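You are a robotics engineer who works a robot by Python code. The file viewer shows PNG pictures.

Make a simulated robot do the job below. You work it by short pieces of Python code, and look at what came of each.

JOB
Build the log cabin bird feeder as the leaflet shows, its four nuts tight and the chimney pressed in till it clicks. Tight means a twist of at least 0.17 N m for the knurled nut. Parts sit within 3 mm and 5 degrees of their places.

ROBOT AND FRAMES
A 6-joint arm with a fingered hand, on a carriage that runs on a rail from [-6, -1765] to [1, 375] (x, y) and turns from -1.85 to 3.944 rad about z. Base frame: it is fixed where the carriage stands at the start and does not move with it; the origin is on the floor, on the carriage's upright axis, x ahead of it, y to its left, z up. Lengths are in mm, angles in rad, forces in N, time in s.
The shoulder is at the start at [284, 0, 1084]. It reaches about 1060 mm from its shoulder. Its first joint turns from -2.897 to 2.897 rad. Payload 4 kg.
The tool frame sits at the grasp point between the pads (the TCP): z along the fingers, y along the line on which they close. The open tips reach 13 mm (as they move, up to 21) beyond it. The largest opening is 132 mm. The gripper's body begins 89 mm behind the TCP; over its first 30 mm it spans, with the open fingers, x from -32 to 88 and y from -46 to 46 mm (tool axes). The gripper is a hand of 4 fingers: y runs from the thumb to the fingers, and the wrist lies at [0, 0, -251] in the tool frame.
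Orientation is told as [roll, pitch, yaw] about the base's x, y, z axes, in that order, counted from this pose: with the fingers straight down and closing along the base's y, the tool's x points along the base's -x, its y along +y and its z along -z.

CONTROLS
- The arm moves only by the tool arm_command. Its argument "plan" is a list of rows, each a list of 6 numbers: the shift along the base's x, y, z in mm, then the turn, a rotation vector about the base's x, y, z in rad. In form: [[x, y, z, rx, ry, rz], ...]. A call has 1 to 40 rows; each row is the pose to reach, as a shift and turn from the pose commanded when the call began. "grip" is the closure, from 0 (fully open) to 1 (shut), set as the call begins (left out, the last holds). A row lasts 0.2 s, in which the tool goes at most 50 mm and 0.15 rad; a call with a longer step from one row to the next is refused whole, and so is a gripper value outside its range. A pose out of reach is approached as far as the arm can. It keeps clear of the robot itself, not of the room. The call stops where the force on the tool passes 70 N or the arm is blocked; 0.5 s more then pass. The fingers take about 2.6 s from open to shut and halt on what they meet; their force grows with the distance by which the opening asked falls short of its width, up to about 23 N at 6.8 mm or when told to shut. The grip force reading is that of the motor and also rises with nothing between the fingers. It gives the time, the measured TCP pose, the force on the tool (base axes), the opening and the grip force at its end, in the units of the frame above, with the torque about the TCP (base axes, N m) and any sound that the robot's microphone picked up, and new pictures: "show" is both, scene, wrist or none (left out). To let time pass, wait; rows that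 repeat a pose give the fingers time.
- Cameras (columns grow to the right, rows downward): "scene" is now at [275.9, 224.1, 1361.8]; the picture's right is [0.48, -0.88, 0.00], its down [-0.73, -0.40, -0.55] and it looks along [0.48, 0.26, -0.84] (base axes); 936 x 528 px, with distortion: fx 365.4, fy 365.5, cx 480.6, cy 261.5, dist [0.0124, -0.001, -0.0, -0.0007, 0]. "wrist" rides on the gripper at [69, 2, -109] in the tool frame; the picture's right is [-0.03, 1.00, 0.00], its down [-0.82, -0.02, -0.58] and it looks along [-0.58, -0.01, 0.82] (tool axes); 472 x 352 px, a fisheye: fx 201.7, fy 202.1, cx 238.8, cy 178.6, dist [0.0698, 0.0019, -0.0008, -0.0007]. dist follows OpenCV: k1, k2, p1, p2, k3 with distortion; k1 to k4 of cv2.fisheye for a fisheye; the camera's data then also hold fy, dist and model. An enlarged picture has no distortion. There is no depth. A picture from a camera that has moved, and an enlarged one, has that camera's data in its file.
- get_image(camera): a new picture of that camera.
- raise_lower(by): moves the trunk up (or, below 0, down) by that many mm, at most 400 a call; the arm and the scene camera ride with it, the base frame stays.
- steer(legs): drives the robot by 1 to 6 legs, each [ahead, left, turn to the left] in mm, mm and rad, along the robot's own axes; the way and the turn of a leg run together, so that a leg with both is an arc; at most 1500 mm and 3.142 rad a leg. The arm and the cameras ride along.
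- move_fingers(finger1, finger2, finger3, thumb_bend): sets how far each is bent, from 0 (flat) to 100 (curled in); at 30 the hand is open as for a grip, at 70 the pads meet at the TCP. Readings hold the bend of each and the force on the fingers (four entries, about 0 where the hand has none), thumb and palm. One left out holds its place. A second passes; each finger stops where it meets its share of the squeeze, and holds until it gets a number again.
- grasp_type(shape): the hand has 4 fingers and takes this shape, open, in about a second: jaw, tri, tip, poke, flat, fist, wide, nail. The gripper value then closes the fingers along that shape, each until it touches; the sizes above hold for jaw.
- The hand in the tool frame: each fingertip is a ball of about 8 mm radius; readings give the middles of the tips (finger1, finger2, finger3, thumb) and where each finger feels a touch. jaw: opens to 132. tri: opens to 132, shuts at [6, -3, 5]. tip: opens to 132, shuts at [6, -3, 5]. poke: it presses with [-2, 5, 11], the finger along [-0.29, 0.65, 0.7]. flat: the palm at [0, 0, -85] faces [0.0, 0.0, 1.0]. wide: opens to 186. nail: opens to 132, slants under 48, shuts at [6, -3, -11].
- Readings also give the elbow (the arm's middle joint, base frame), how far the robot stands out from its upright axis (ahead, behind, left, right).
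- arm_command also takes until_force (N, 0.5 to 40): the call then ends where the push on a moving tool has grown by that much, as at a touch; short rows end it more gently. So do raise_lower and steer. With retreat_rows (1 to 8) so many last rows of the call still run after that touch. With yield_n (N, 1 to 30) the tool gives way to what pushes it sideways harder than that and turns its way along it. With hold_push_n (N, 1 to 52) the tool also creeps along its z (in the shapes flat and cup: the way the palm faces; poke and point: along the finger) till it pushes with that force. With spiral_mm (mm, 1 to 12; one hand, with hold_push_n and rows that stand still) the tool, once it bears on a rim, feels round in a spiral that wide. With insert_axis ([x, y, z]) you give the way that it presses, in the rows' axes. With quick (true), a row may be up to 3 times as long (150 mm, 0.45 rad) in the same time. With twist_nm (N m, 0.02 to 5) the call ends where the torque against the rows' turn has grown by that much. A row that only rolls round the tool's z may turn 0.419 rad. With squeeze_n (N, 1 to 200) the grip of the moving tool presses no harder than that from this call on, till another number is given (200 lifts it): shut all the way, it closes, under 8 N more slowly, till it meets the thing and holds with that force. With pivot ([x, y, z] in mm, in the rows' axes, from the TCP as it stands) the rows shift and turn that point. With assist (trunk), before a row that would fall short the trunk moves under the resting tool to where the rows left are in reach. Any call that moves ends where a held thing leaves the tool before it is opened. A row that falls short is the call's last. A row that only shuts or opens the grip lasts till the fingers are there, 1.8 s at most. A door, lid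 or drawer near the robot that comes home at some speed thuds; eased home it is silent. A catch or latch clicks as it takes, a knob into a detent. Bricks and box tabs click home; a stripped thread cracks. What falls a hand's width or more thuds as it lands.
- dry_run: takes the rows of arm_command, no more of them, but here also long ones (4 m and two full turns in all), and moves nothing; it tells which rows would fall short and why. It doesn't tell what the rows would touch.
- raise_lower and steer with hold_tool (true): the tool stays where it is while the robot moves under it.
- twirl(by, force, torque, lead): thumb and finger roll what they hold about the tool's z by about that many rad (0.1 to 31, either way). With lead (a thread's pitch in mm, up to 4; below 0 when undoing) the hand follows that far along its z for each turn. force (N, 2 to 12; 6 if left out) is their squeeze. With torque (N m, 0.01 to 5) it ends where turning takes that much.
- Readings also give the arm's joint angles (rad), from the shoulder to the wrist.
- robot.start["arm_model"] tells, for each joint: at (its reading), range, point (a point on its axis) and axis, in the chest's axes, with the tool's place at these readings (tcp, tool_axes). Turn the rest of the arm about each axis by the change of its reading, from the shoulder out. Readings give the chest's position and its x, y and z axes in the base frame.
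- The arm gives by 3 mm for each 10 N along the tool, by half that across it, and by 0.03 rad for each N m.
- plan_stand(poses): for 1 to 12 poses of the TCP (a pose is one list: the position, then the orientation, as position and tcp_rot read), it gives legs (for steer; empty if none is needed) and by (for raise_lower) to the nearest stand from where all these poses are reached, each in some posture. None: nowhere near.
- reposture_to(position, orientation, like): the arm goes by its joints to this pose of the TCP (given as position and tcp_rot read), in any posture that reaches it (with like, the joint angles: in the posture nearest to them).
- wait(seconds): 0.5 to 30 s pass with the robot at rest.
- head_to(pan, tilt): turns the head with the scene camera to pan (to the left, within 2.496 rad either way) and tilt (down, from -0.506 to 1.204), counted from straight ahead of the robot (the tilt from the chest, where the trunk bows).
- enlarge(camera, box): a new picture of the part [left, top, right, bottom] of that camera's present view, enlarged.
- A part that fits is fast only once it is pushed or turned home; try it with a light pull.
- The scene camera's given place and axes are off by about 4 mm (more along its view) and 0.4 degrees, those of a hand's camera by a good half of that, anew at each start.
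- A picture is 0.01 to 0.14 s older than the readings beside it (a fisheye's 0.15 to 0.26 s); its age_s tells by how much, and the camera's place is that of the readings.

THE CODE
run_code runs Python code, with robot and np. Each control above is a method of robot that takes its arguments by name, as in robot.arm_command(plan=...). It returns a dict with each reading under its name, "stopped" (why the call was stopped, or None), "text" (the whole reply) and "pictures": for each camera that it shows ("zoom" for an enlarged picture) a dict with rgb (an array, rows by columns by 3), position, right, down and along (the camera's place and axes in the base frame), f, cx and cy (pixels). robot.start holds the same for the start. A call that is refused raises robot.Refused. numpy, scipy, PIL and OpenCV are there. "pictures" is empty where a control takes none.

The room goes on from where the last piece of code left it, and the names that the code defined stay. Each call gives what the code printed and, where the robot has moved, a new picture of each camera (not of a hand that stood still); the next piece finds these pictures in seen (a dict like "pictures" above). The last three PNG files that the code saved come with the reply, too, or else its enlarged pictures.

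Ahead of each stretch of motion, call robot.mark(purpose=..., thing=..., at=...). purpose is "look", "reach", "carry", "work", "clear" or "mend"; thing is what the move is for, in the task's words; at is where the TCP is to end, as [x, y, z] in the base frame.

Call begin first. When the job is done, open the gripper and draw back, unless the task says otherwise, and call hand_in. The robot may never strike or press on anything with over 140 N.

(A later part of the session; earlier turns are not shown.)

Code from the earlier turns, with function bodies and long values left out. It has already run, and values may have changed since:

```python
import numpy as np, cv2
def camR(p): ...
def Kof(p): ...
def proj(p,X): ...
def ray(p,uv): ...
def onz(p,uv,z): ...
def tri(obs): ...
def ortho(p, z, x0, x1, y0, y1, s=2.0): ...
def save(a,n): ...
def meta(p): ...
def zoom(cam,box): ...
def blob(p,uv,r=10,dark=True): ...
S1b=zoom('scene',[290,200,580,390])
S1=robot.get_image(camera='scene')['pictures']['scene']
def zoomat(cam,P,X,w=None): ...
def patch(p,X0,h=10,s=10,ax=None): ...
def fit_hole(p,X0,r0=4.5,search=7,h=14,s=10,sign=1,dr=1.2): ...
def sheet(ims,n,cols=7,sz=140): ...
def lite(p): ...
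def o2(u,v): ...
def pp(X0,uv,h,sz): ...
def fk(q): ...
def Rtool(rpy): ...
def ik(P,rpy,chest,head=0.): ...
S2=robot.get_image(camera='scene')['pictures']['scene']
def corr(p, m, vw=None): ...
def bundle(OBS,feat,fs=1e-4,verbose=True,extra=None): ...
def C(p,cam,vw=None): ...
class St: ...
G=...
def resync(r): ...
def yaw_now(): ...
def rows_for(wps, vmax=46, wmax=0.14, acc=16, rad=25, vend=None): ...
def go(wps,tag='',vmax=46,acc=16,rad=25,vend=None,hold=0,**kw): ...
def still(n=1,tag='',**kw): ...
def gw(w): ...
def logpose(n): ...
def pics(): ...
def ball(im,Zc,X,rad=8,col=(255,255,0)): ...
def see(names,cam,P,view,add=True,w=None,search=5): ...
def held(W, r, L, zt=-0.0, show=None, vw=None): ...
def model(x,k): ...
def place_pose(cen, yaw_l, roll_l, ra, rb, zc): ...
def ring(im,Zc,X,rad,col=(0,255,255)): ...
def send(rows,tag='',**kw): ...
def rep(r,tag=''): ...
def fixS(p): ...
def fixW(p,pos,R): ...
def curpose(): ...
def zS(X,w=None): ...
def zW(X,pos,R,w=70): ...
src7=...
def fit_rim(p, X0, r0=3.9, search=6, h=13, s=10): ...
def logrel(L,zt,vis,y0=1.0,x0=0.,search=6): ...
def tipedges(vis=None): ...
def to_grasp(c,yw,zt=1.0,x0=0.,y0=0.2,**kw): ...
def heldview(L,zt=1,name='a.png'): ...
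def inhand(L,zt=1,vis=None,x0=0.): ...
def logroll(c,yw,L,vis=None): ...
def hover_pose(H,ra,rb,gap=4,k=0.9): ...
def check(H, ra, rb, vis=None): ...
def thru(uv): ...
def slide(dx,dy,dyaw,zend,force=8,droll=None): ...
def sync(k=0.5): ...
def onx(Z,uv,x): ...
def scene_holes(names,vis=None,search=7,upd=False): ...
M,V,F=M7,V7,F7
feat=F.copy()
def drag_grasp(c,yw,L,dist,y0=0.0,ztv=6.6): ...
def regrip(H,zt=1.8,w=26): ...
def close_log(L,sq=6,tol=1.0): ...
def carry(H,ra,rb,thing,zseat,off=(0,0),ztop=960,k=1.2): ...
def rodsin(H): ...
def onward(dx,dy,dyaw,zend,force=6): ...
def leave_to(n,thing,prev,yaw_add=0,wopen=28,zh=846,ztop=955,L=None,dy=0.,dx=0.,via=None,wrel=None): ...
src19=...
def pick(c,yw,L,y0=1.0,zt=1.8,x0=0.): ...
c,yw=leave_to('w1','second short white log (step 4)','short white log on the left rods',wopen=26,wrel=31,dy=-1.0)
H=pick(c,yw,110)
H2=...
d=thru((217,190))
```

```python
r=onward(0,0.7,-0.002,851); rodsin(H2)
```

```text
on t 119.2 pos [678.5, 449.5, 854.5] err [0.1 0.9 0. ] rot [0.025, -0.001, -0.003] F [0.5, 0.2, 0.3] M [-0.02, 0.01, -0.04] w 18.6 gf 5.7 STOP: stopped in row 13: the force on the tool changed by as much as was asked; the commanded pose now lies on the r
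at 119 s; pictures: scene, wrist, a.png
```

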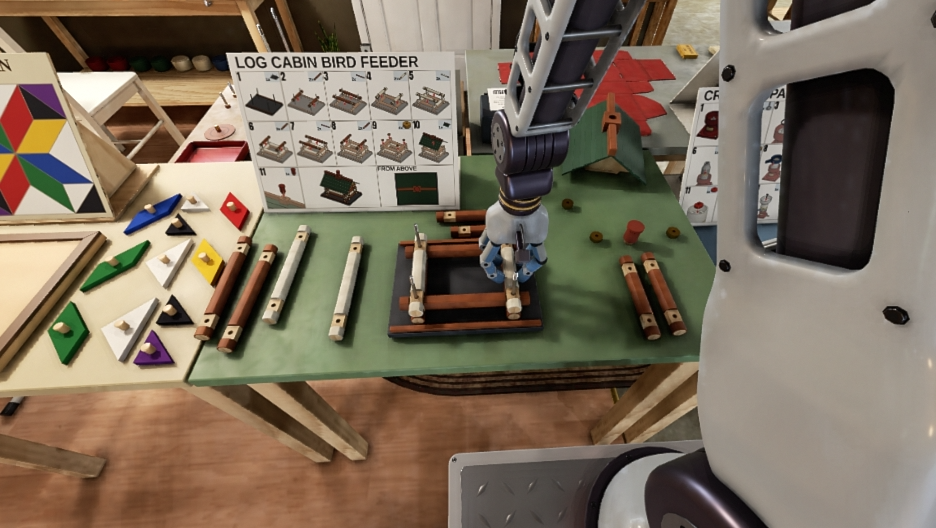

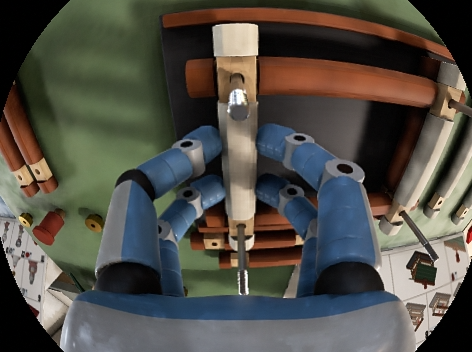

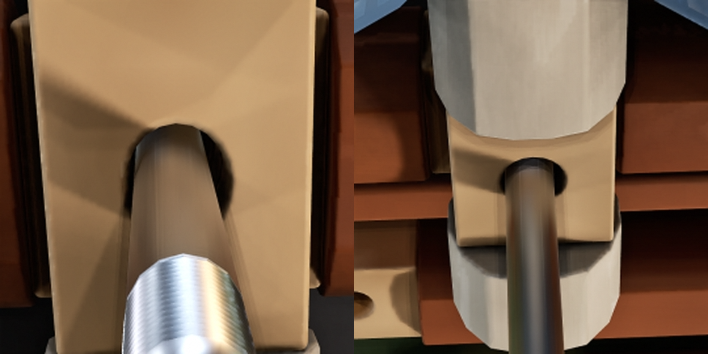

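```python
c,yw=leave_to('W1','long white log (step 5)','short white log on the right rods',wopen=30,dy=-1.0)
H=pick(c,yw,160,zt=2.6)
if H is not None and abs(H['roll'])<0.21:
    H2,out=carry(H,'r_fl','r_fr','long white log onto the far rods (step 5)',867,k=1.1,off=(1.2,0))
```

```text
open t 120.5 pos [678.3, 449.4, 854.1] err [-0.1  0.8 -0.4] rot [0.025, -0.001, -0.003] F [0.04, 0.14, 1.09] M [0.04, -0.01, -0.04] w 28.5 gf 0.1 
 t 123.6 pos [688.0, 742.4, 845.8] err [ 0.6  0.5 -0.2] rot [0.002, 0.005, -0.011] F [0.8, 0.1, -0.9] M [0.02, -0.03, 0.02] w 28.9 gf 0.0 
in tool: near [78.28  0.35 30.13] far [-81.72  -0.64  30.13] mid [-1.72 -0.15 30.13] yaw 0.0062 fit [np.float64(3.73), np.float64(0.047), np.float64(3.96), np.float64(0.067)]
true-cmd [-1.57  1.11  0.91]
 t 125.3 pos [689.3, 740.9, 819.0] err [ 1.2 -0.5 -0. ] rot [0.004, 0.002, -0.02] F [1.5, -0.5, -0.3] M [-0.02, -0.02, -0.01] w 28.9 gf 0.0 
in tool: near [80.02  1.64  1.8 ] far [-79.98   2.08   1.8 ] mid [0.02 1.86 1.8 ] yaw -0.0027 fit [np.float64(3.78), np.float64(0.046), np.float64(4.05), np.float64(0.073)]
centre t 126.0 pos [688.4, 742.0, 820.0] err [ 0.2 -0.2  1. ] rot [0.004, 0.003, -0.02] F [0.3, 0.0, -0.5] M [-0.01, -0.03, -0.01] w 28.9 gf 0.0 
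in tool: near [80.04  1.66  1.78] far [-79.96   2.09   1.78] mid [0.04 1.88 1.78] yaw -0.0027 fit [np.float64(3.78), np.float64(0.053), np.float64(4.05), np.float64(0.073)]
close t 127.2 pos [688.5, 742.0, 820.1] err [ 0.3 -0.2  1.1] rot [0.004, 0.003, -0.02] F [0.27, 0.02, 0.24] M [-0.03, 0.0, 0.02] w 16.6 gf 6.1 
[5.4, 5.3, 4.8, 0.0, 6.5, 0.1] [[18.2, 11.9, 6.6], [-18.0, 10.8, 6.7], [-17.9, -10.5, 6.9], [17.9, -8.9, 5.8]]
in tool: near [80.06  1.85  1.8 ] far [-79.94   1.86   1.8 ] mid [0.06 1.86 1.8 ] yaw -0.0 fit [np.float64(3.76), np.float64(0.061), np.float64(3.94), np.float64(0.036)]
roll deg 2.6 edge z -0.3
 t 131.2 pos [733.7, 529.1, 930.9] err [ 1.5 -0.4  1.9] rot [0.047, 0.002, -1.573] F [-0.7, -0.3, -0.7] M [0.03, 0.01, 0.01] w 16.5 gf 6.4 
in tool: near [80.4   2.29  2.07] far [-79.59   0.98   2.07] mid [0.41 1.63 2.07] yaw 0.0082 fit [np.float64(3.89), np.float64(0.064), np.float64(3.71), np.float64(0.078)]
roll deg 4.3 edge z -0.25
A by reading: need [-2.91  0.05]  by scene: need [ 1.28 -0.9 ] r 3.87 e 0.053 True
B by reading: need [-1.59  0.04]  by scene: need [ 2.51 -1.6 ] r 3.75 e 0.029 True
at 131 s; pictures: scene, wrist, sh.png, chk.png
```

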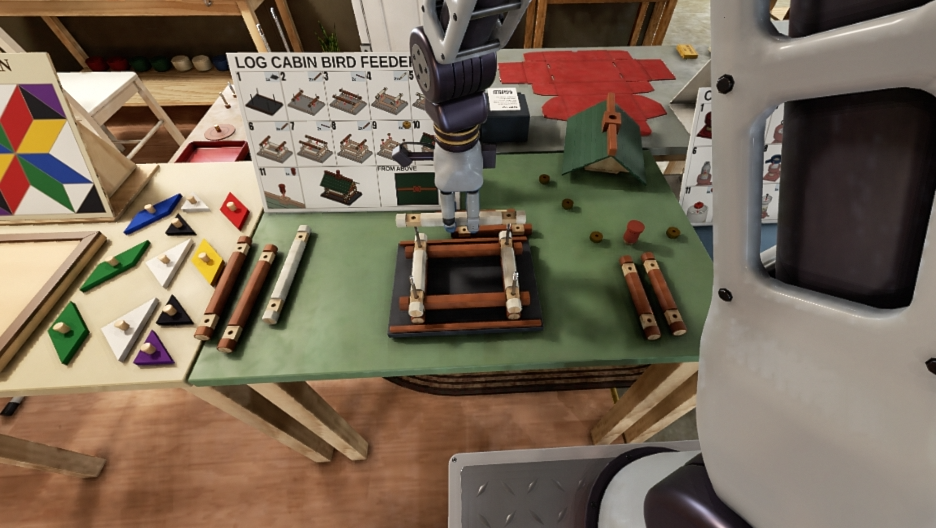

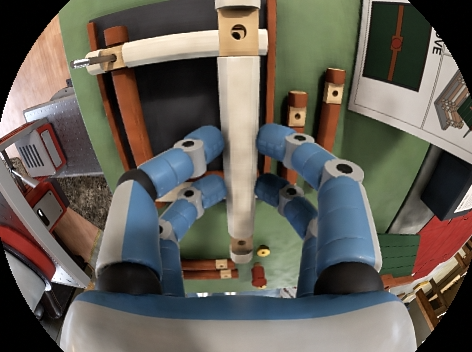

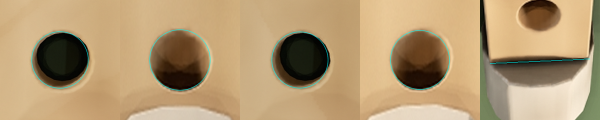

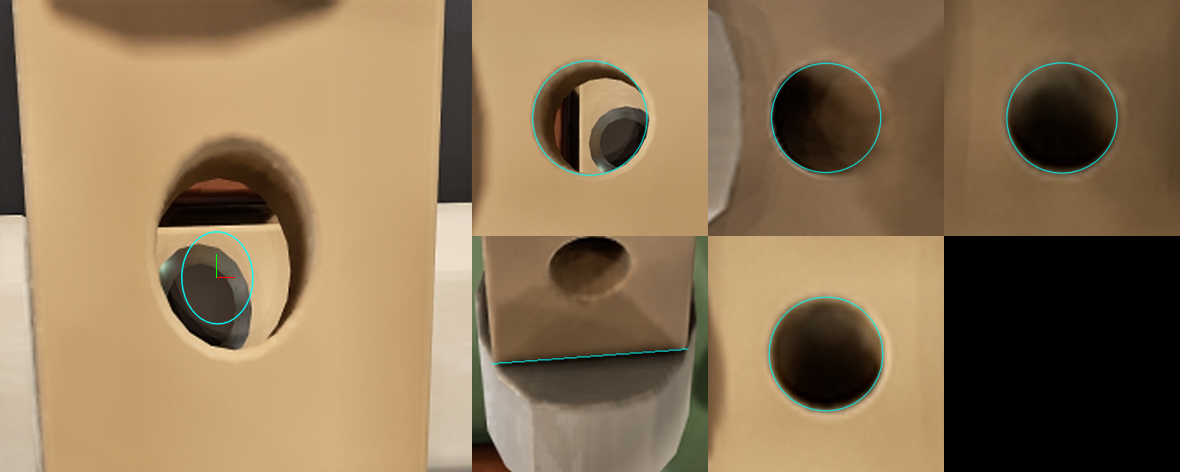

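```python
d=thru((201,306)); print(d)
r=slide(d[0]+0.62,d[1],0.008,862,force=6); rodsin(H2)
```

```text
[-0.94 -1.2 ]
slide t 134.9 pos [732.7, 527.8, 867.8] err [ 0.8 -0.5  0. ] rot [0.048, 0.002, -1.566] F [0.2, -0.4, 2.5] M [-0.01, 0.0, -0.02] w 16.6 gf 6.2 STOP: stopped in row 15: the force on the tool changed by as much as was asked; the commanded pose now lies on the r
at 135 s; pictures: scene, wrist, a.png
```

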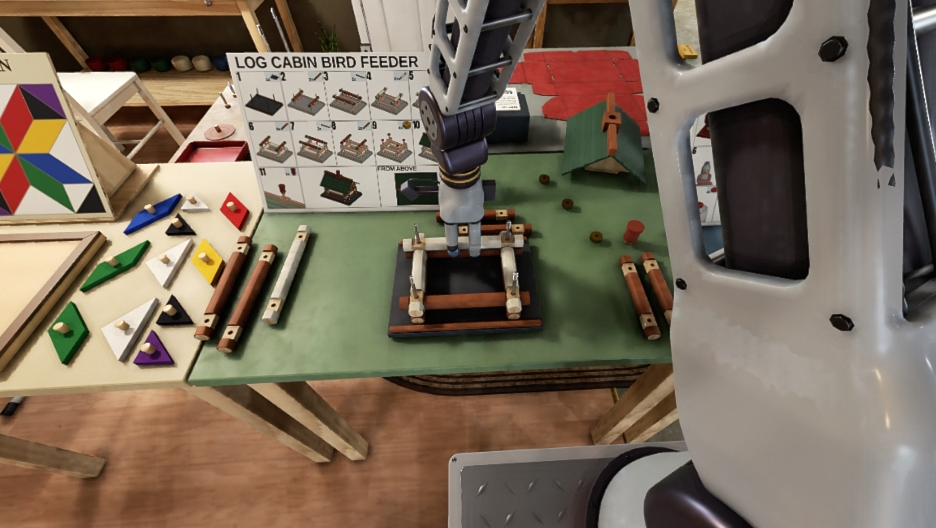

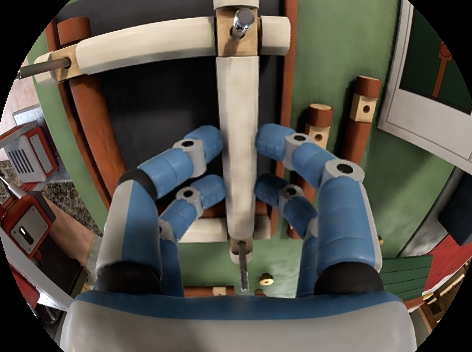

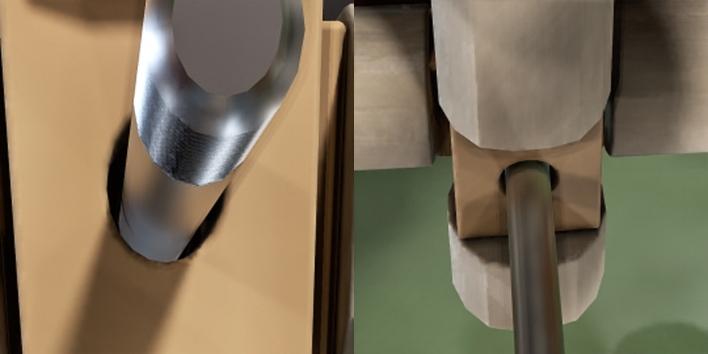

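```python
src19b=src19.replace("abs(c[1]-1.0)>0.8 and","abs(c[1]-1.0)>1.1 and").replace("d=R@[0,c[1]-1.0,0]","d=R@[0,(c[1]-1.0)*1.2,0]")
open('hlp.py','a').write(src19b); exec(src19b)
c,yw=leave_to('W2','second long white log (step 5)','long white log on the far rods',wopen=28,dy=-1.0)
H=pick(c,yw,160,zt=1.8)
if H is not None and abs(H['roll'])<0.21:
    H2,out=carry(H,'r_nl','r_nr','second long white log onto the near rods (step 5)',867,k=1.1,off=(0.6,0))
```

```text
open t 136.2 pos [732.6, 527.8, 867.4] err [ 0.7 -0.5 -0.4] rot [0.048, 0.002, -1.566] F [-0.1, -0.1, 0.68] M [0.0, -0.01, -0.02] w 28.3 gf 0.1 
 t 140.3 pos [725.9, 854.6, 843.6] err [ 1.9 -2.3 -2.4] rot [0.0, 0.003, -0.036] F [0.8, 0.0, 0.1] M [0.0, 0.04, 0.01] w 28.1 gf 0.0 
in tool: near [78.44  2.44 28.29] far [-81.56   2.11  28.29] mid [-1.56  2.27 28.29] yaw 0.002 fit [np.float64(3.76), np.float64(0.038), np.float64(3.99), np.float64(0.075)]
true-cmd [-1.55 -1.22 -0.94]
 t 141.7 pos [726.7, 857.4, 819.7] err [ 2.  -0.   0.7] rot [0.0, 0.003, -0.036] F [0.7, -0.5, -0.9] M [-0.02, -0.03, 0.0] w 28.1 gf 0.1 
in tool: near [80.77  1.32  3.96] far [-79.23   1.02   3.96] mid [0.77 1.17 3.96] yaw 0.0018 fit [np.float64(3.67), np.float64(0.062), np.float64(3.9), np.float64(0.072)]
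NOT CLOSED
at 142 s; pictures: scene, wrist, sh.png
```

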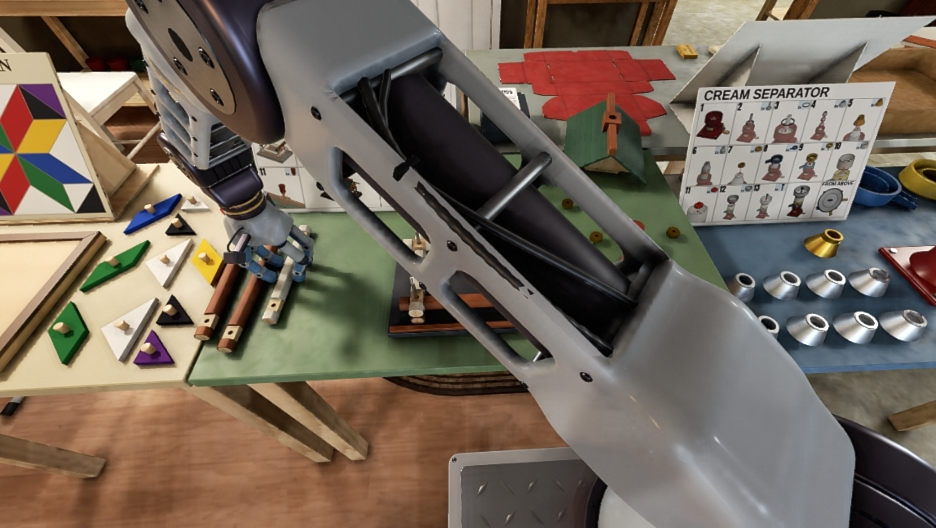

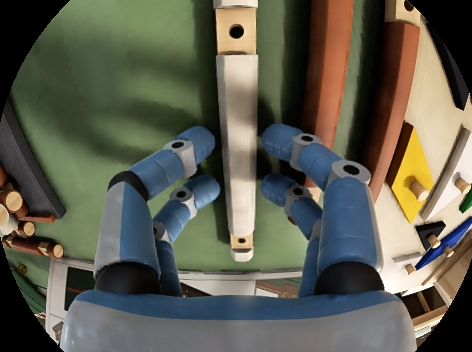

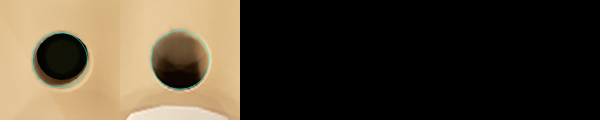

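```python
src20='''
def pick(c,yw,L,y0=1.0,zt=1.8,x0=0.,first=True):
    if first: r=to_grasp(c,yw,zt=zt,y0=y0,x0=x0,until_force=3)
    vis=[]; c,yw,A,B=logrel(L,zt,vis,y0=1,x0=x0)
    dy=c[1]-1.0; dz=c[2]-1.3
    if (abs(dy)>1.1 or dz>1.3) and abs(dy)<2.8 and dz<4:
        pos,R=curpose(); d=R@[0,dy*(1.2 if abs(dy)>.6 else 0),0]; d[2]=-dz if dz>1 else 0
        send([[*(d*.7),0,0,-yw*.5],[*d,0,0,-yw*.7]],'settle',until_force=3); vis=[]; c,yw,A,B=logrel(L,zt,vis,y0=1,x0=x0)
    H=None
    if -1<c[2]<2.8 and abs(c[1]-1.0)<1.3:
        r=still(1,'close',grip=1.0,squeeze_n=6); print(r['finger forces'],r.get('touch'))
        H=inhand(L,1.5,vis,x0=c[0])
    else: G.c=(c,yw); print('NOT CLOSED')
    sheet(vis,'sh.png',5,120); return H
'''
open('hlp.py','a').write(src20); exec(src20)
H=pick(c,yw,160,first=False)
if H is not None and abs(H['roll'])<0.21 and G.last['grip_width']>17:
    H2,out=carry(H,'r_nl','r_nr','second long white log onto the near rods (step 5)',867,k=1.1,off=(0.6,0))
```

```text
in tool: near [80.77  1.32  3.96] far [-79.23   1.03   3.96] mid [0.77 1.17 3.96] yaw 0.0018 fit [np.float64(3.67), np.float64(0.055), np.float64(3.9), np.float64(0.071)]
settle t 142.6 pos [727.6, 856.5, 816.1] err [ 2.9 -0.9 -0.2] rot [0.001, 0.003, -0.036] F [-0.5, -1.0, -0.6] M [0.01, 0.0, 0.01] w 28.1 gf 0.1 
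in tool: near [80.75  0.32  0.05] far [-79.25   0.06   0.05] mid [0.75 0.19 0.05] yaw 0.0016 fit [np.float64(3.8), np.float64(0.055), np.float64(4.02), np.float64(0.073)]
close t 143.7 pos [727.6, 856.4, 816.3] err [ 2.9 -1.   0. ] rot [0.0, 0.003, -0.036] F [-0.35, -0.07, 0.17] M [-0.03, -0.01, 0.01] w 18.5 gf 6.1 
[5.2, 5.6, 5.1, 0.0, 5.6, 0.1] [[18.8, 11.0, 4.7], [-17.6, 11.2, 4.9], [-19.0, -12.0, 4.9], [18.1, -10.1, 4.9]]
in tool: near [80.8   1.53 -1.67] far [-79.19  -0.7   -1.67] mid [ 0.8   0.41 -1.67] yaw 0.0139 fit [np.float64(3.85), np.float64(0.051), np.float64(4.08), np.float64(0.067)]
roll deg 1.4 edge z -0.2
 t 147.8 pos [626.3, 528.5, 926.6] err [ 3.1 -0.5  0.9] rot [0.025, -0.002, -1.56] F [0.3, -0.2, 0.1] M [-0.01, 0.01, 0.03] w 19.8 gf 6.7 
in tool: near [81.01  1.51 -2.2 ] far [-78.98  -0.47  -2.2 ] mid [ 1.01  0.52 -2.2 ] yaw 0.0124 fit [np.float64(3.91), np.float64(0.048), np.float64(3.75), np.float64(0.053)]
roll deg 0.9 edge z -0.3
A by reading: need [-3.85  0.31]  by scene: need [ 0.18 -0.84] r 3.92 e 0.05 True
B by reading: need [-3.94  0.32]  by scene: need [-1.04 -1.29] r 3.77 e 0.028 True
at 148 s; pictures: scene, wrist, sh.png, chk.png
```

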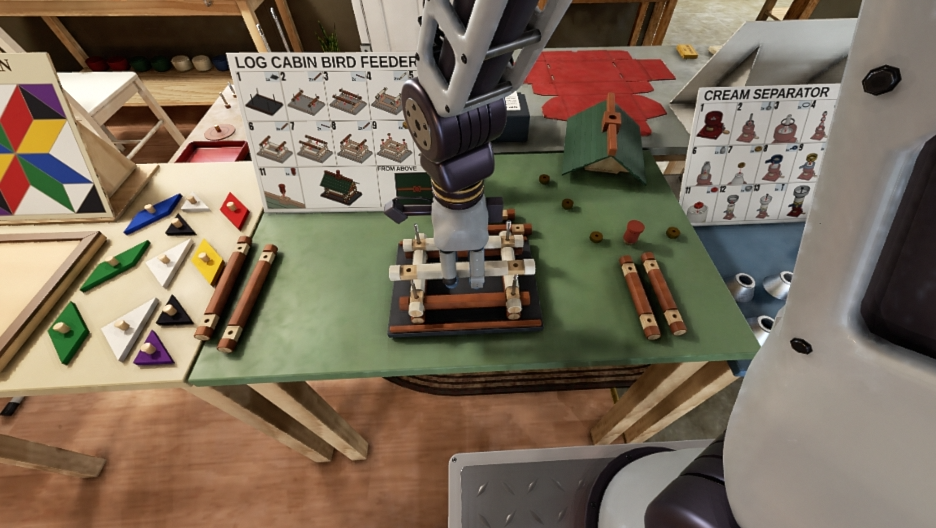

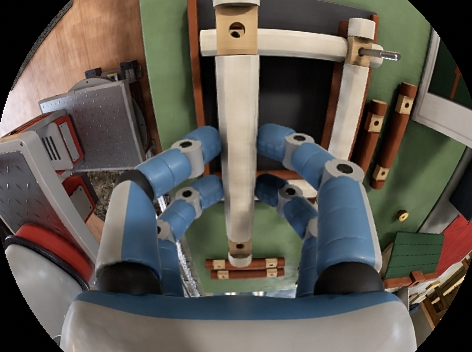

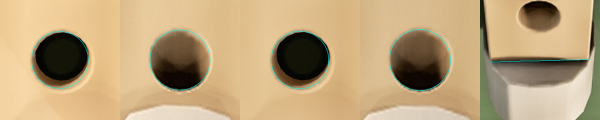

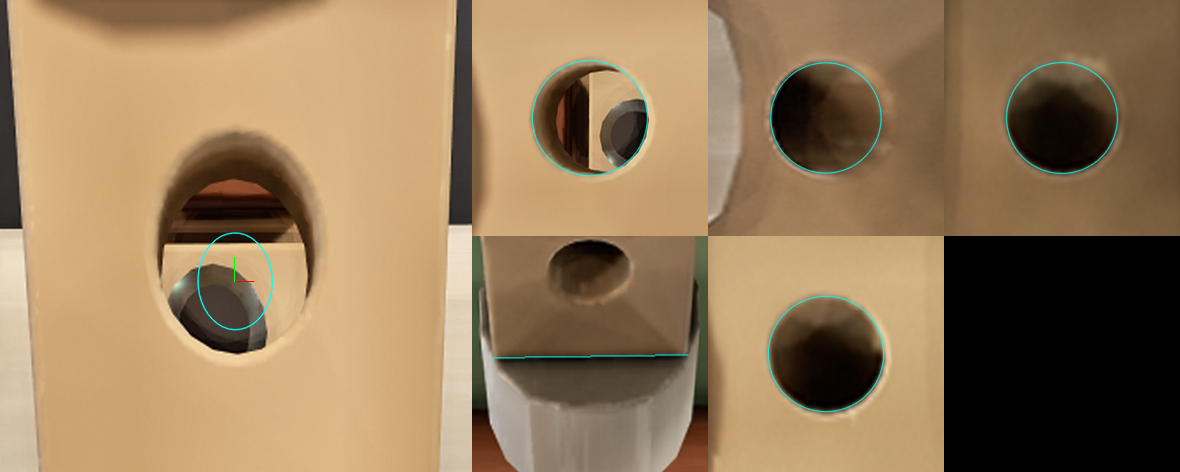

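```python
src21='''
def rodcheck(names=('r_nr','r_fr','r_nl','r_fl'),n='rod.png'):
    rv=[]
    for k in names:
        Z=zS(feat[k],80); im=patch(Z,feat[k],6,20); cv2.circle(im,(120,120),40,(0,255,255),1); rv.append(im)
    sheet(rv,n,len(rv),240)
'''
open('hlp.py','a').write(src21); exec(src21)
rodcheck(('r_fr','r_fl')); o=scene_holes(['s3a','n4','L3a','L4b']); print(thru((214,330)))
```

```text
s3a moved [ 0.1  -0.11] 3.84 0.026 True
n4 moved [0.08 0.13] 3.3 0.048 True
L3a moved [0.01 0.17] 3.94 0.051 True
L4b moved [-0.02  0.12] 3.95 0.029 True
[-1.17 -2.02]
at 148 s; pictures: rod.png
```

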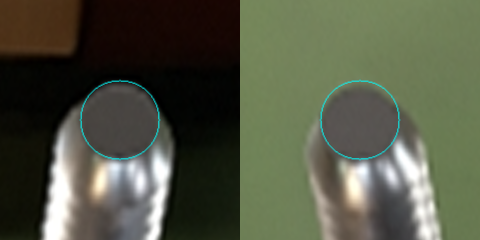

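```python
r=slide(-1.25,-1.6,0,860,force=6); rodsin(H2)
```

```text
slide t 151.6 pos [623.2, 528.4, 863.3] err [1.3 1.  0. ] rot [0.025, -0.001, -1.558] F [0.8, -0.9, 1.9] M [0.0, -0.02, -0.02] w 20.2 gf 6.0 STOP: stopped in row 15: the force on the tool changed by as much as was asked; the commanded pose now lies on the r
at 152 s; pictures: scene, wrist, a.png
```

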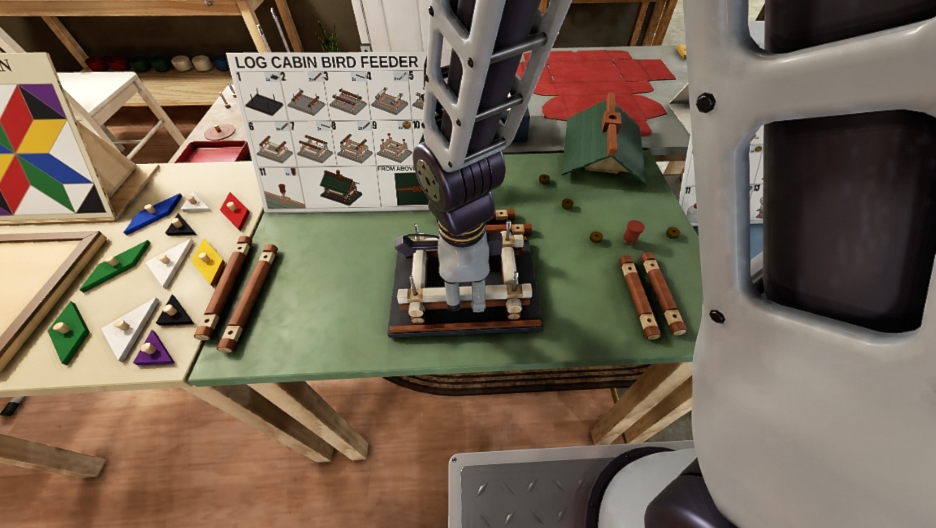

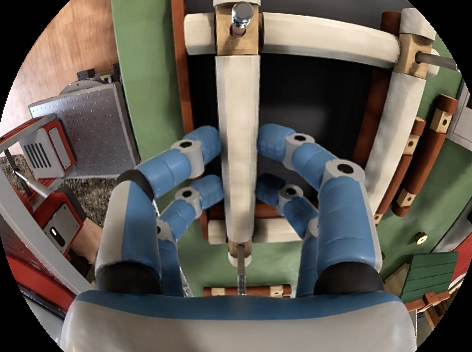

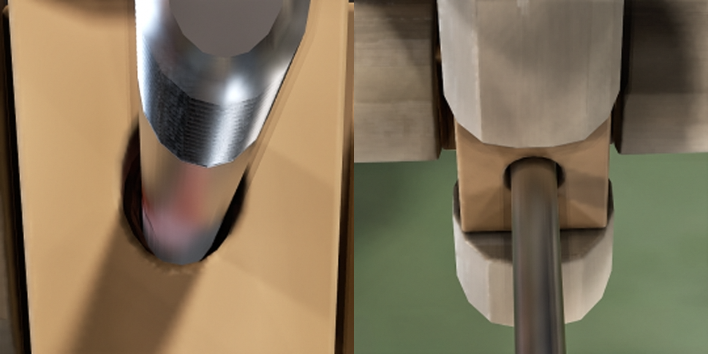

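```python
Za=zS([772,402,822],50); Zb=zS([584,402,822],50)
save(np.hstack([cv2.resize(Za['rgb'],(702,396)),cv2.resize(Zb['rgb'],(702,396))]),'a.png')
S1c_=C(S1,'scene',V['scene','v1']); S2c=fixS(S2)
for n,(a,b) in dict(BR=((524,259),(460,208)),TR=((571,132),(455,54)),BL=((401,203),(264,211)),TL=((428,95),(226,52))).items(): print(n,*tri([(S1c_,a),(S2c,b)]))
Sb=C(S1b,'scene',V['scene','v1'])
cr=cv2.resize(Sb['rgb'][270:340,760:850],None,fx=6,fy=6,interpolation=cv2.INTER_CUBIC); cr2=cv2.resize(Sb['rgb'][450:520,610:700],None,fx=6,fy=6,interpolation=cv2.INTER_CUBIC)
save(np.hstack([cr,cr2]),'b.png')
```

```text
BR [875.72 535.07 812.18] [0.29 0.29]
TR [1026.16  531.25 1065.7 ] [1.96 1.96]
BL [897.96 962.25 799.49] [1.66 1.66]
TL [1044.58  955.15 1064.12] [1. 1.]
at 152 s; pictures: a.png, b.png
```

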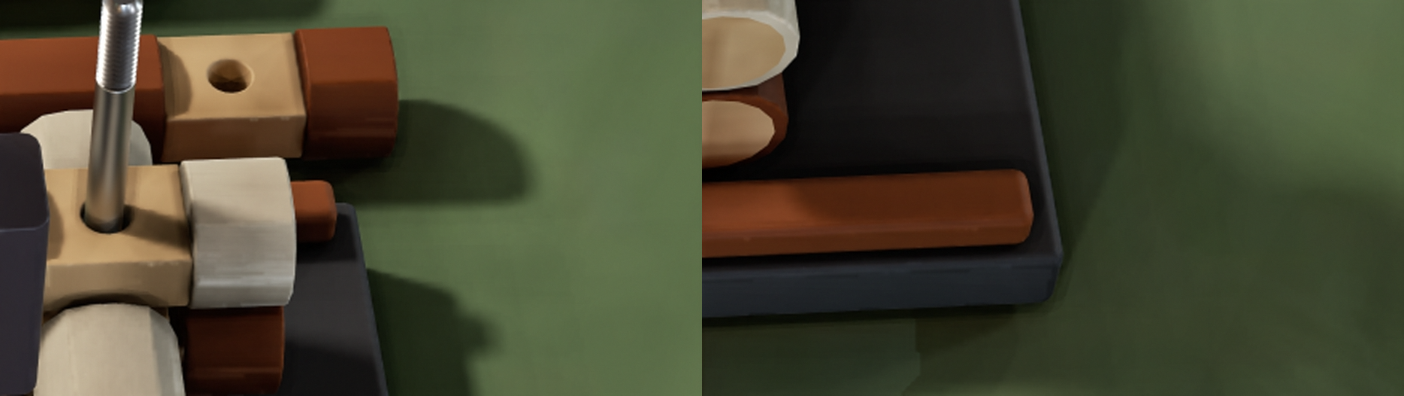

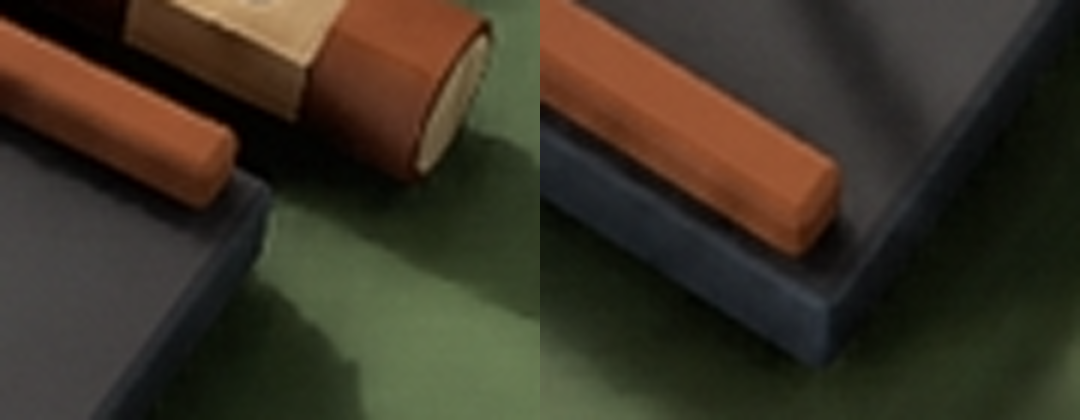

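```python
k=936/702
print('plate far corner',onz(Za,(353*k,204*k),816.3),'near corner',onz(Zb,((1060-702)*k,255*k),816.3))
for z in (822,824,826): print(z,'far rail top far edge',onz(Za,(330*k,181*k),z),'near rail top far edge',onz(Zb,((1024-702)*k,170*k),z),' top near',onz(Zb,((1030-702)*k,215*k),z))
print('rail bottom near edge',onz(Zb,((1026-702)*k,242*k),816.3), onz(Za,(330*k,240*k),816.3))
print(feat['s5a'],feat['s5b'],feat['s6a'],feat['s6b'])
```

```text
plate far corner [776.44 400.05 816.3 ] near corner [578.54 400.58 816.3 ]
822 far rail top far edge [776.72 404.5  822.  ] near rail top far edge [589.11 404.8  822.  ]  top near [581.97 405.06 822.  ]
824 far rail top far edge [774.92 404.94 824.  ] near rail top far edge [588.   405.23 824.  ]  top near [580.89 405.49 824.  ]
826 far rail top far edge [773.12 405.38 826.  ] near rail top far edge [586.9  405.67 826.  ]  top near [579.81 405.93 826.  ]
rail bottom near edge [580.82 405.05 816.3 ] [768.56 404.99 816.3 ]
[806.86 417.62 816.77] [806.91 527.63 816.77] [851.7  447.35 816.77] [851.51 557.35 816.79]
at 152 s; pictures: none, as the robot has not moved
```

```python
sync(0.5)
c,yw=leave_to('s6','short brown log (step 6)','long white log on the near rods',yaw_add=-np.pi,wopen=25.5,wrel=30,dx=-1.0,dy=-8,via=950)
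H=pick(c,yw,110,zt=2.4,x0=8,y0=0.8)
o=scene_holes(['s5a'])
```

```text
open t 153.1 pos [623.1, 528.4, 862.8] err [ 0.5  0.5 -0.5] rot [0.025, -0.001, -1.558] F [0.16, -0.06, 0.75] M [0.01, -0.02, -0.01] w 29.9 gf 0.1 
 t 156.2 pos [851.6, 495.8, 846.0] err [1.  1.5 0. ] rot [0.001, 0.002, -1.566] F [-1.0, 0.0, 0.0] M [0.05, -0.03, 0.0] w 25.7 gf 0.1 
in tool: near [61.11  0.28 28.08] far [-48.89  -0.42  28.08] mid [ 6.11 -0.07 28.08] yaw 0.0064 fit [np.float64(3.77), np.float64(0.06), np.float64(3.82), np.float64(0.014)]
true-cmd [ 1.07  1.83 -1.15]
 t 157.7 pos [852.0, 492.2, 820.1] err [ 1.6 -1.4  0.5] rot [0.004, 0.002, -1.574] F [-0.1, 0.8, 0.6] M [-0.02, -0.01, 0.02] w 25.7 gf 0.1 
in tool: near [64.44  0.79  3.61] far [-45.56   1.14   3.61] mid [9.44 0.96 3.61] yaw -0.0032 fit [np.float64(3.67), np.float64(0.065), np.float64(3.85), np.float64(0.028)]
settle t 158.9 pos [850.2, 493.4, 818.0] err [-0.2 -0.2  0. ] rot [0.002, 0.002, -1.574] F [0.1, 0.2, 0.3] M [-0.03, 0.03, 0.04] w 25.7 gf 0.1 STOP: stopped in row 2: the force on the tool changed by as much as was asked; the commanded pose now lies on the ro
in tool: near [64.44  1.45  0.9 ] far [-45.56   1.72   0.9 ] mid [9.44 1.59 0.9 ] yaw -0.0024 fit [np.float64(3.75), np.float64(0.073), np.float64(3.91), np.float64(0.035)]
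close t 159.8 pos [850.2, 493.4, 817.7] err [-0.2 -0.2 -0.3] rot [0.002, 0.002, -1.574] F [-0.01, -0.14, 0.79] M [0.01, -0.02, 0.0] w 19.4 gf 6.1 
[5.4, 4.6, 4.7, 0.0, 5.2, 0.1] [[18.3, 10.4, 5.8], [-18.6, 10.8, 5.4], [-18.5, -11.2, 6.3], [17.5, -12.7, 6.2]]
in tool: near [64.4  -0.84 -0.04] far [-45.6   -0.84  -0.04] mid [ 9.4  -0.84 -0.04] yaw -0.0 fit [np.float64(3.8), np.float64(0.05), np.float64(4.53), np.float64(0.064)]
roll deg -8.5 edge z 0.5
s5a moved [-2.71  0.08] 3.87 0.053 True
at 160 s; pictures: scene, wrist, sh.png
```

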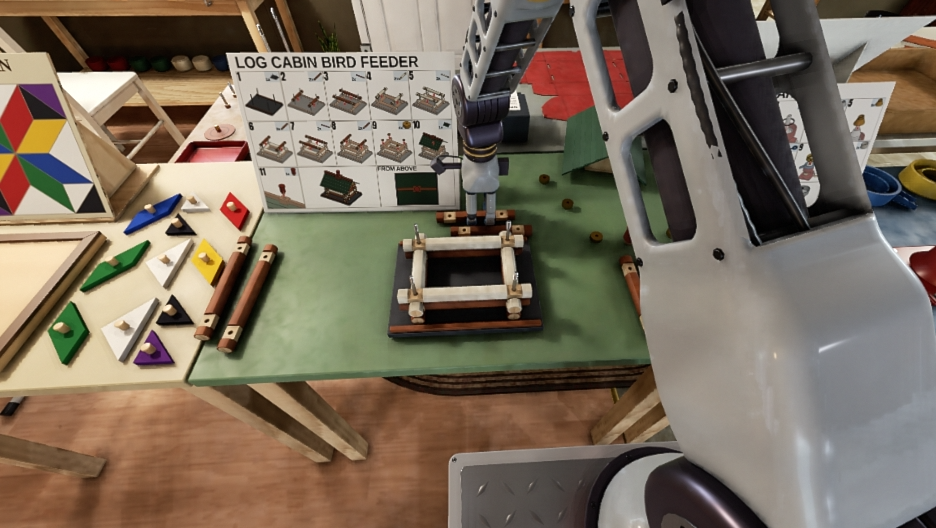

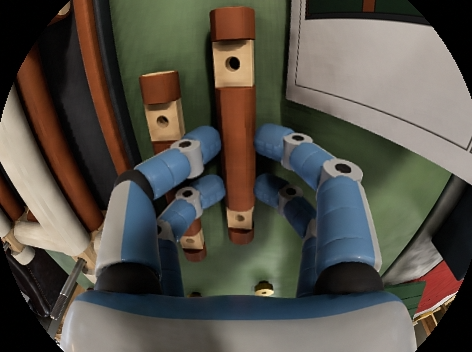

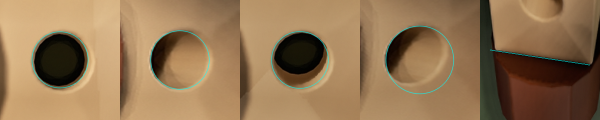

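```python
src22=src7[:src7.index('def logrel')].replace("np.r_[np.hypot(P[:,0]-q[0],P[:,1]-q[1])-q[2]],[0,0,r0],loss='cauchy',f_scale=0.08)","np.r_[np.hypot(P[:,0]-q[0],P[:,1]-q[1])-q[2],np.full(25,(q[2]-3.87)*0.6)],[0,0,3.87],loss='cauchy',f_scale=0.08)").replace("np.median(np.abs(f.fun))","np.median(np.abs(f.fun[:len(P)]))")
open('hlp.py','a').write(src22); exec(src22)
vis=[]; H=inhand(110,0,vis,x0=9.4); sheet(vis,'sh.png',3,140)
H2,out=carry(H,'r_nl','r_fl','short brown log onto the left rods (step 6)',877,k=0.95)
```

```text
in tool: near [64.29 -1.17  0.65] far [-45.71  -0.58   0.65] mid [ 9.29 -0.87  0.65] yaw -0.0053 fit [np.float64(3.78), np.float64(0.063), np.float64(3.89), np.float64(0.09)]
roll deg -8.8 edge z -0.15
 t 164.3 pos [687.3, 608.7, 927.6] err [-0.1 -1.8 -0.3] rot [-0.145, -0.003, -0.003] F [-0.1, -0.1, -0.5] M [0.0, 0.03, 0.02] w 19.4 gf 6.3 
in tool: near [63.97 -1.01  0.94] far [-46.03  -0.21   0.94] mid [ 8.97 -0.61  0.94] yaw -0.0072 fit [np.float64(3.78), np.float64(0.095), np.float64(3.86), np.float64(0.109)]
roll deg -8.8 edge z -0.35
A by reading: need [-0.24  1.99]  by scene: need [0.93 2.31] r 3.9 e 0.055 True
B by reading: need [-0.22  1.29]  by scene: need [0.51 1.1 ] r 3.94 e 0.067 True
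at 164 s; pictures: scene, wrist, sh.png, chk.png
```

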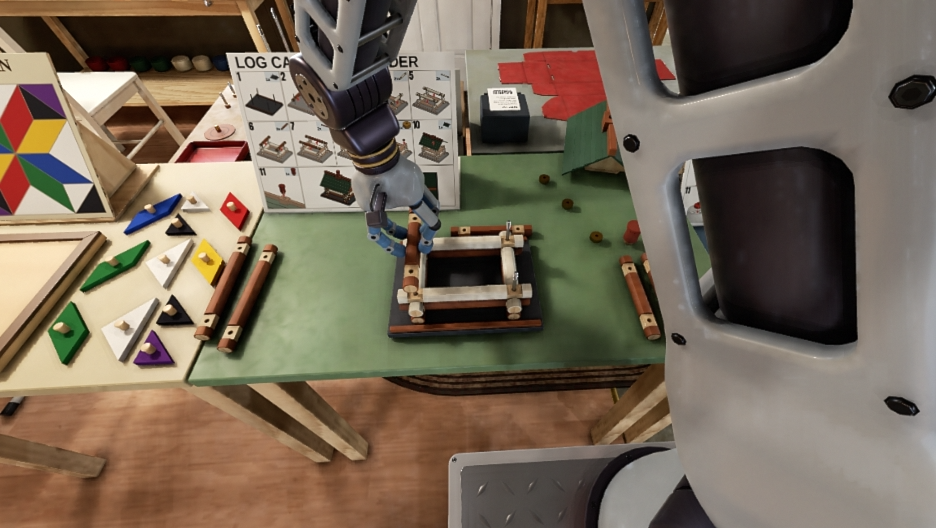

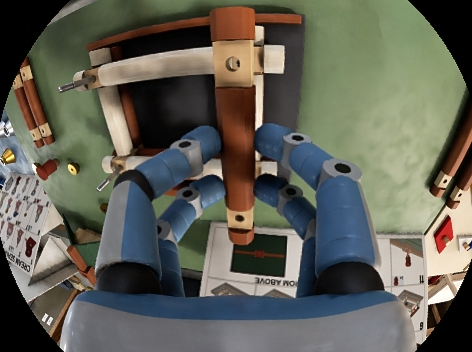

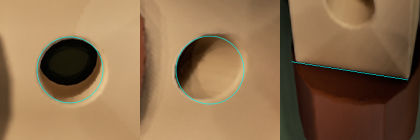

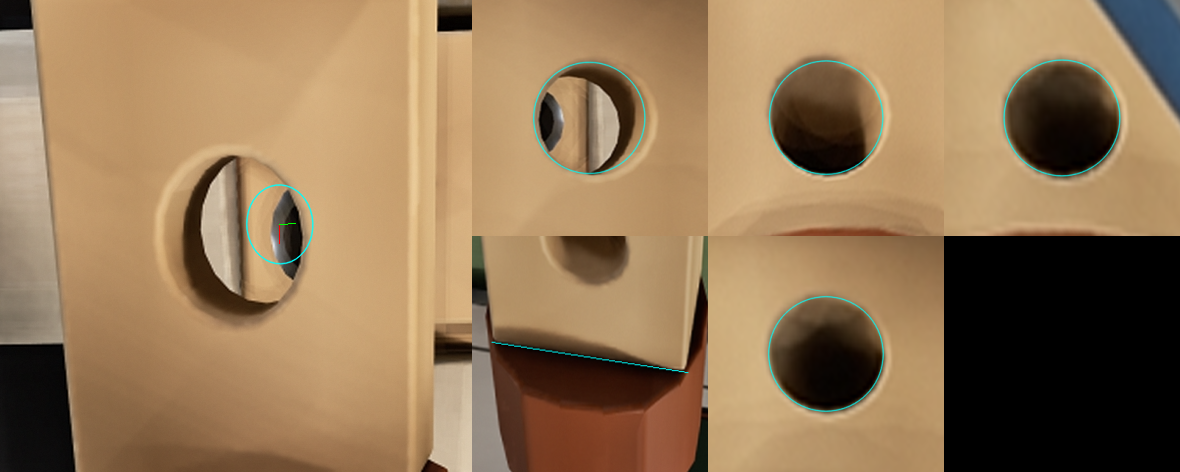

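```python
r=slide(0.2,1.8,-0.009,873,force=6); rodsin(H2)
```

```text
slide t 166.4 pos [688.8, 611.2, 908.3] err [ 1.2 -1.1  0. ] rot [-0.145, -0.003, -0.011] F [-0.1, -0.2, 1.6] M [0.01, -0.01, 0.02] w 19.8 gf 5.8 STOP: stopped in row 8: the force on the tool changed by as much as was asked; the commanded pose now lies on the ro
at 166 s; pictures: scene, wrist, a.png
```

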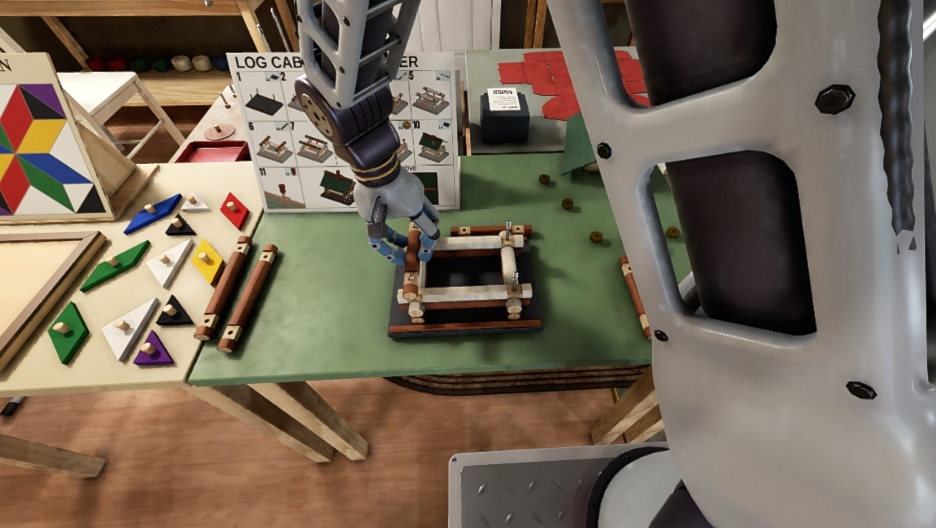

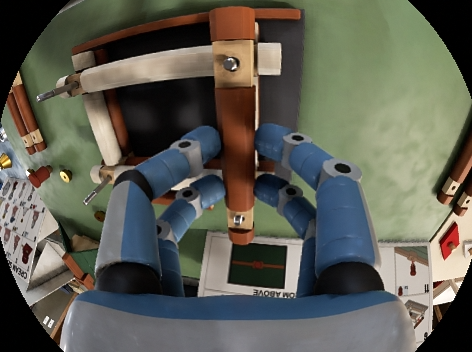

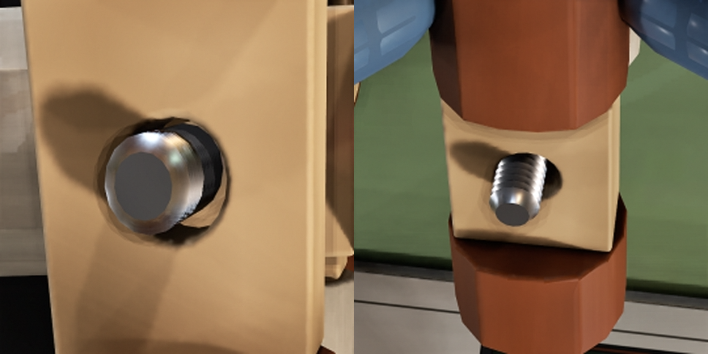

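```python
r=onward(0,-0.9,0,873); rodsin(H2)
vis=[]; o=scene_holes(['s5a'],vis); Z=zS([806,470,815],110); save(Z['rgb'],'b.png')
```

```text
on t 168.9 pos [688.9, 610.6, 876.8] err [ 1.3 -0.8  0. ] rot [-0.145, -0.003, -0.011] F [0.4, -0.5, -0.6] M [0.0, 0.0, 0.03] w 18.8 gf 6.5 STOP: stopped in row 9: the force on the tool changed by as much as was asked; the commanded pose now lies on the ro
s5a moved [-2.71  0.1 ] 3.86 0.055 True
at 169 s; pictures: scene, wrist, a.png, b.png
```

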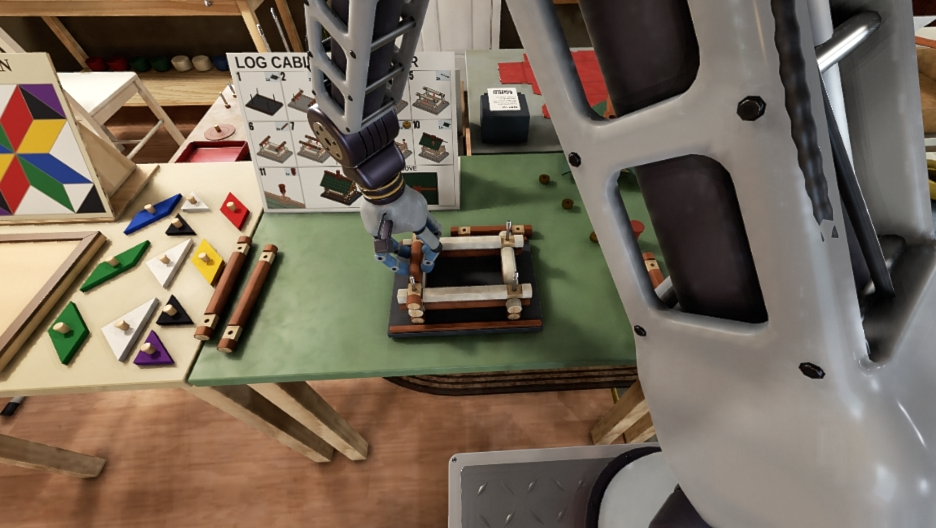

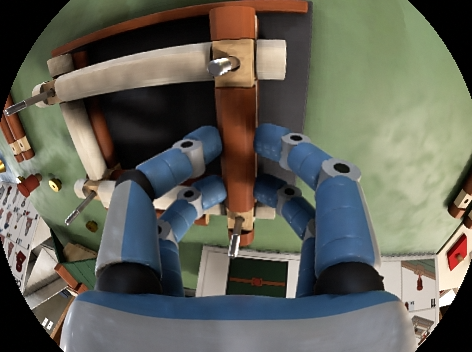

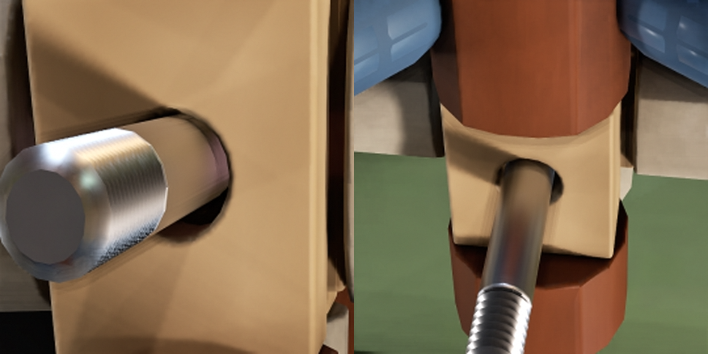

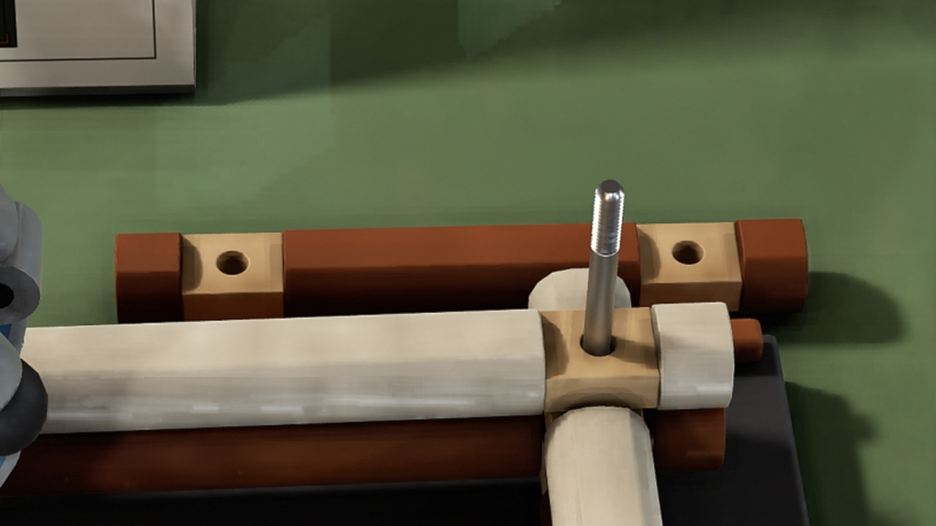

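```python
o=scene_holes(['s5a','s5b'],upd=True)
c,yw=leave_to('s5','second short brown log (step 6)','short brown log on the left rods',yaw_add=-np.pi,wopen=13,wrel=31,dx=-0.7,dy=19.5,via=950,zh=856)
```

```text
s5a moved [-2.71  0.09] 3.87 0.05 True
s5b moved [-0.74  0.06] 3.9 0.053 True
open t 170.1 pos [688.9, 610.6, 877.1] err [ 1.3 -0.8  0.3] rot [-0.145, -0.003, -0.011] F [-0.01, -0.11, -0.01] M [0.0, 0.04, -0.02] w 31.2 gf 0.1 
 t 174.1 pos [805.3, 492.7, 857.0] err [0.8 0.5 1. ] rot [0.001, 0.001, -1.585] F [0.0, -0.3, -0.6] M [-0.01, 0.01, 0.01] w 12.4 gf 0.1 
in tool: near [34.82  1.59 41.55] far [-75.18   1.09  41.55] mid [-20.18   1.34  41.55] yaw 0.0045 fit [np.float64(3.81), np.float64(0.041), np.float64(3.86), np.float64(0.036)]
true-cmd [-0.39  0.66  2.34]
at 174 s; pictures: scene, wrist, sh.png
```

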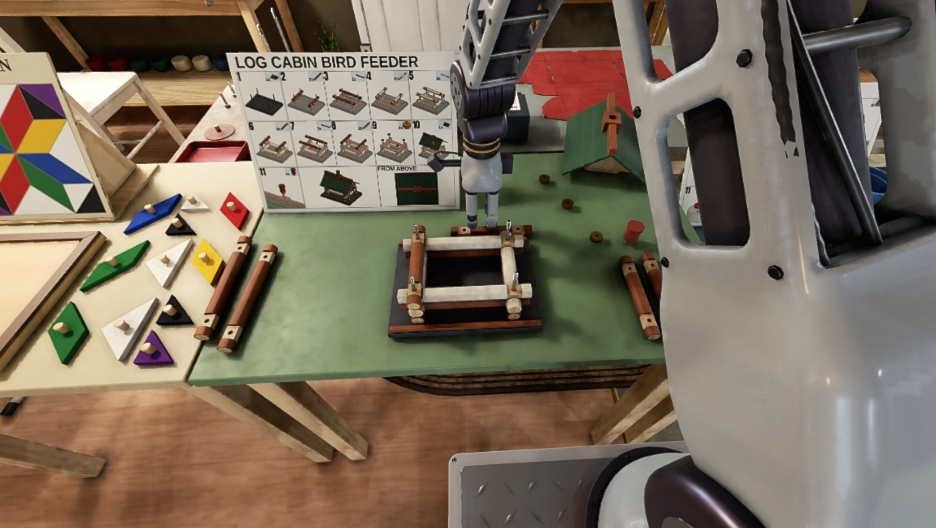

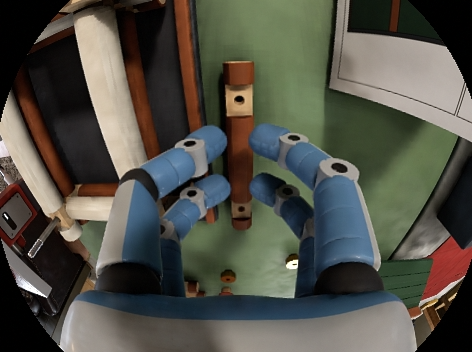

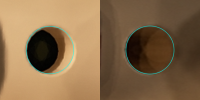

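```python
r=to_grasp(c,yw,zt=7.0,y0=0.8,x0=-20,until_force=3); print(r['finger forces'],r.get('touch'))
vis=[]; H=inhand(110,10,vis,x0=-20); sheet(vis,'sh.png',3,140)
```

```text
t 176.2 pos [805.7, 490.5, 827.4] err [ 0.9 -1.9  0. ] rot [0.0, 0.001, -1.594] F [0.1, -0.1, 1.5] M [0.01, 0.02, 0.0] w 12.5 gf 0.0 STOP: stopped in row 5: the force on the tool changed by as much as was asked; the commanded pose now lies on the ro
[0.5, 0.5, 1.2, 0.0, 0.8, 0.0] [[18.5, 9.1, 10.3], [-17.8, 10.2, 9.6], [-18.6, -16.1, 6.7], [18.6, -8.7, 10.5]]
in tool: near [35.42  0.59  9.92] far [-74.58   1.04   9.92] mid [-19.58   0.82   9.92] yaw -0.0041 fit [np.float64(3.85), np.float64(0.059), np.float64(3.9), np.float64(0.047)]
roll deg 3.1 edge z -0.2
at 176 s; pictures: scene, wrist, sh.png
```

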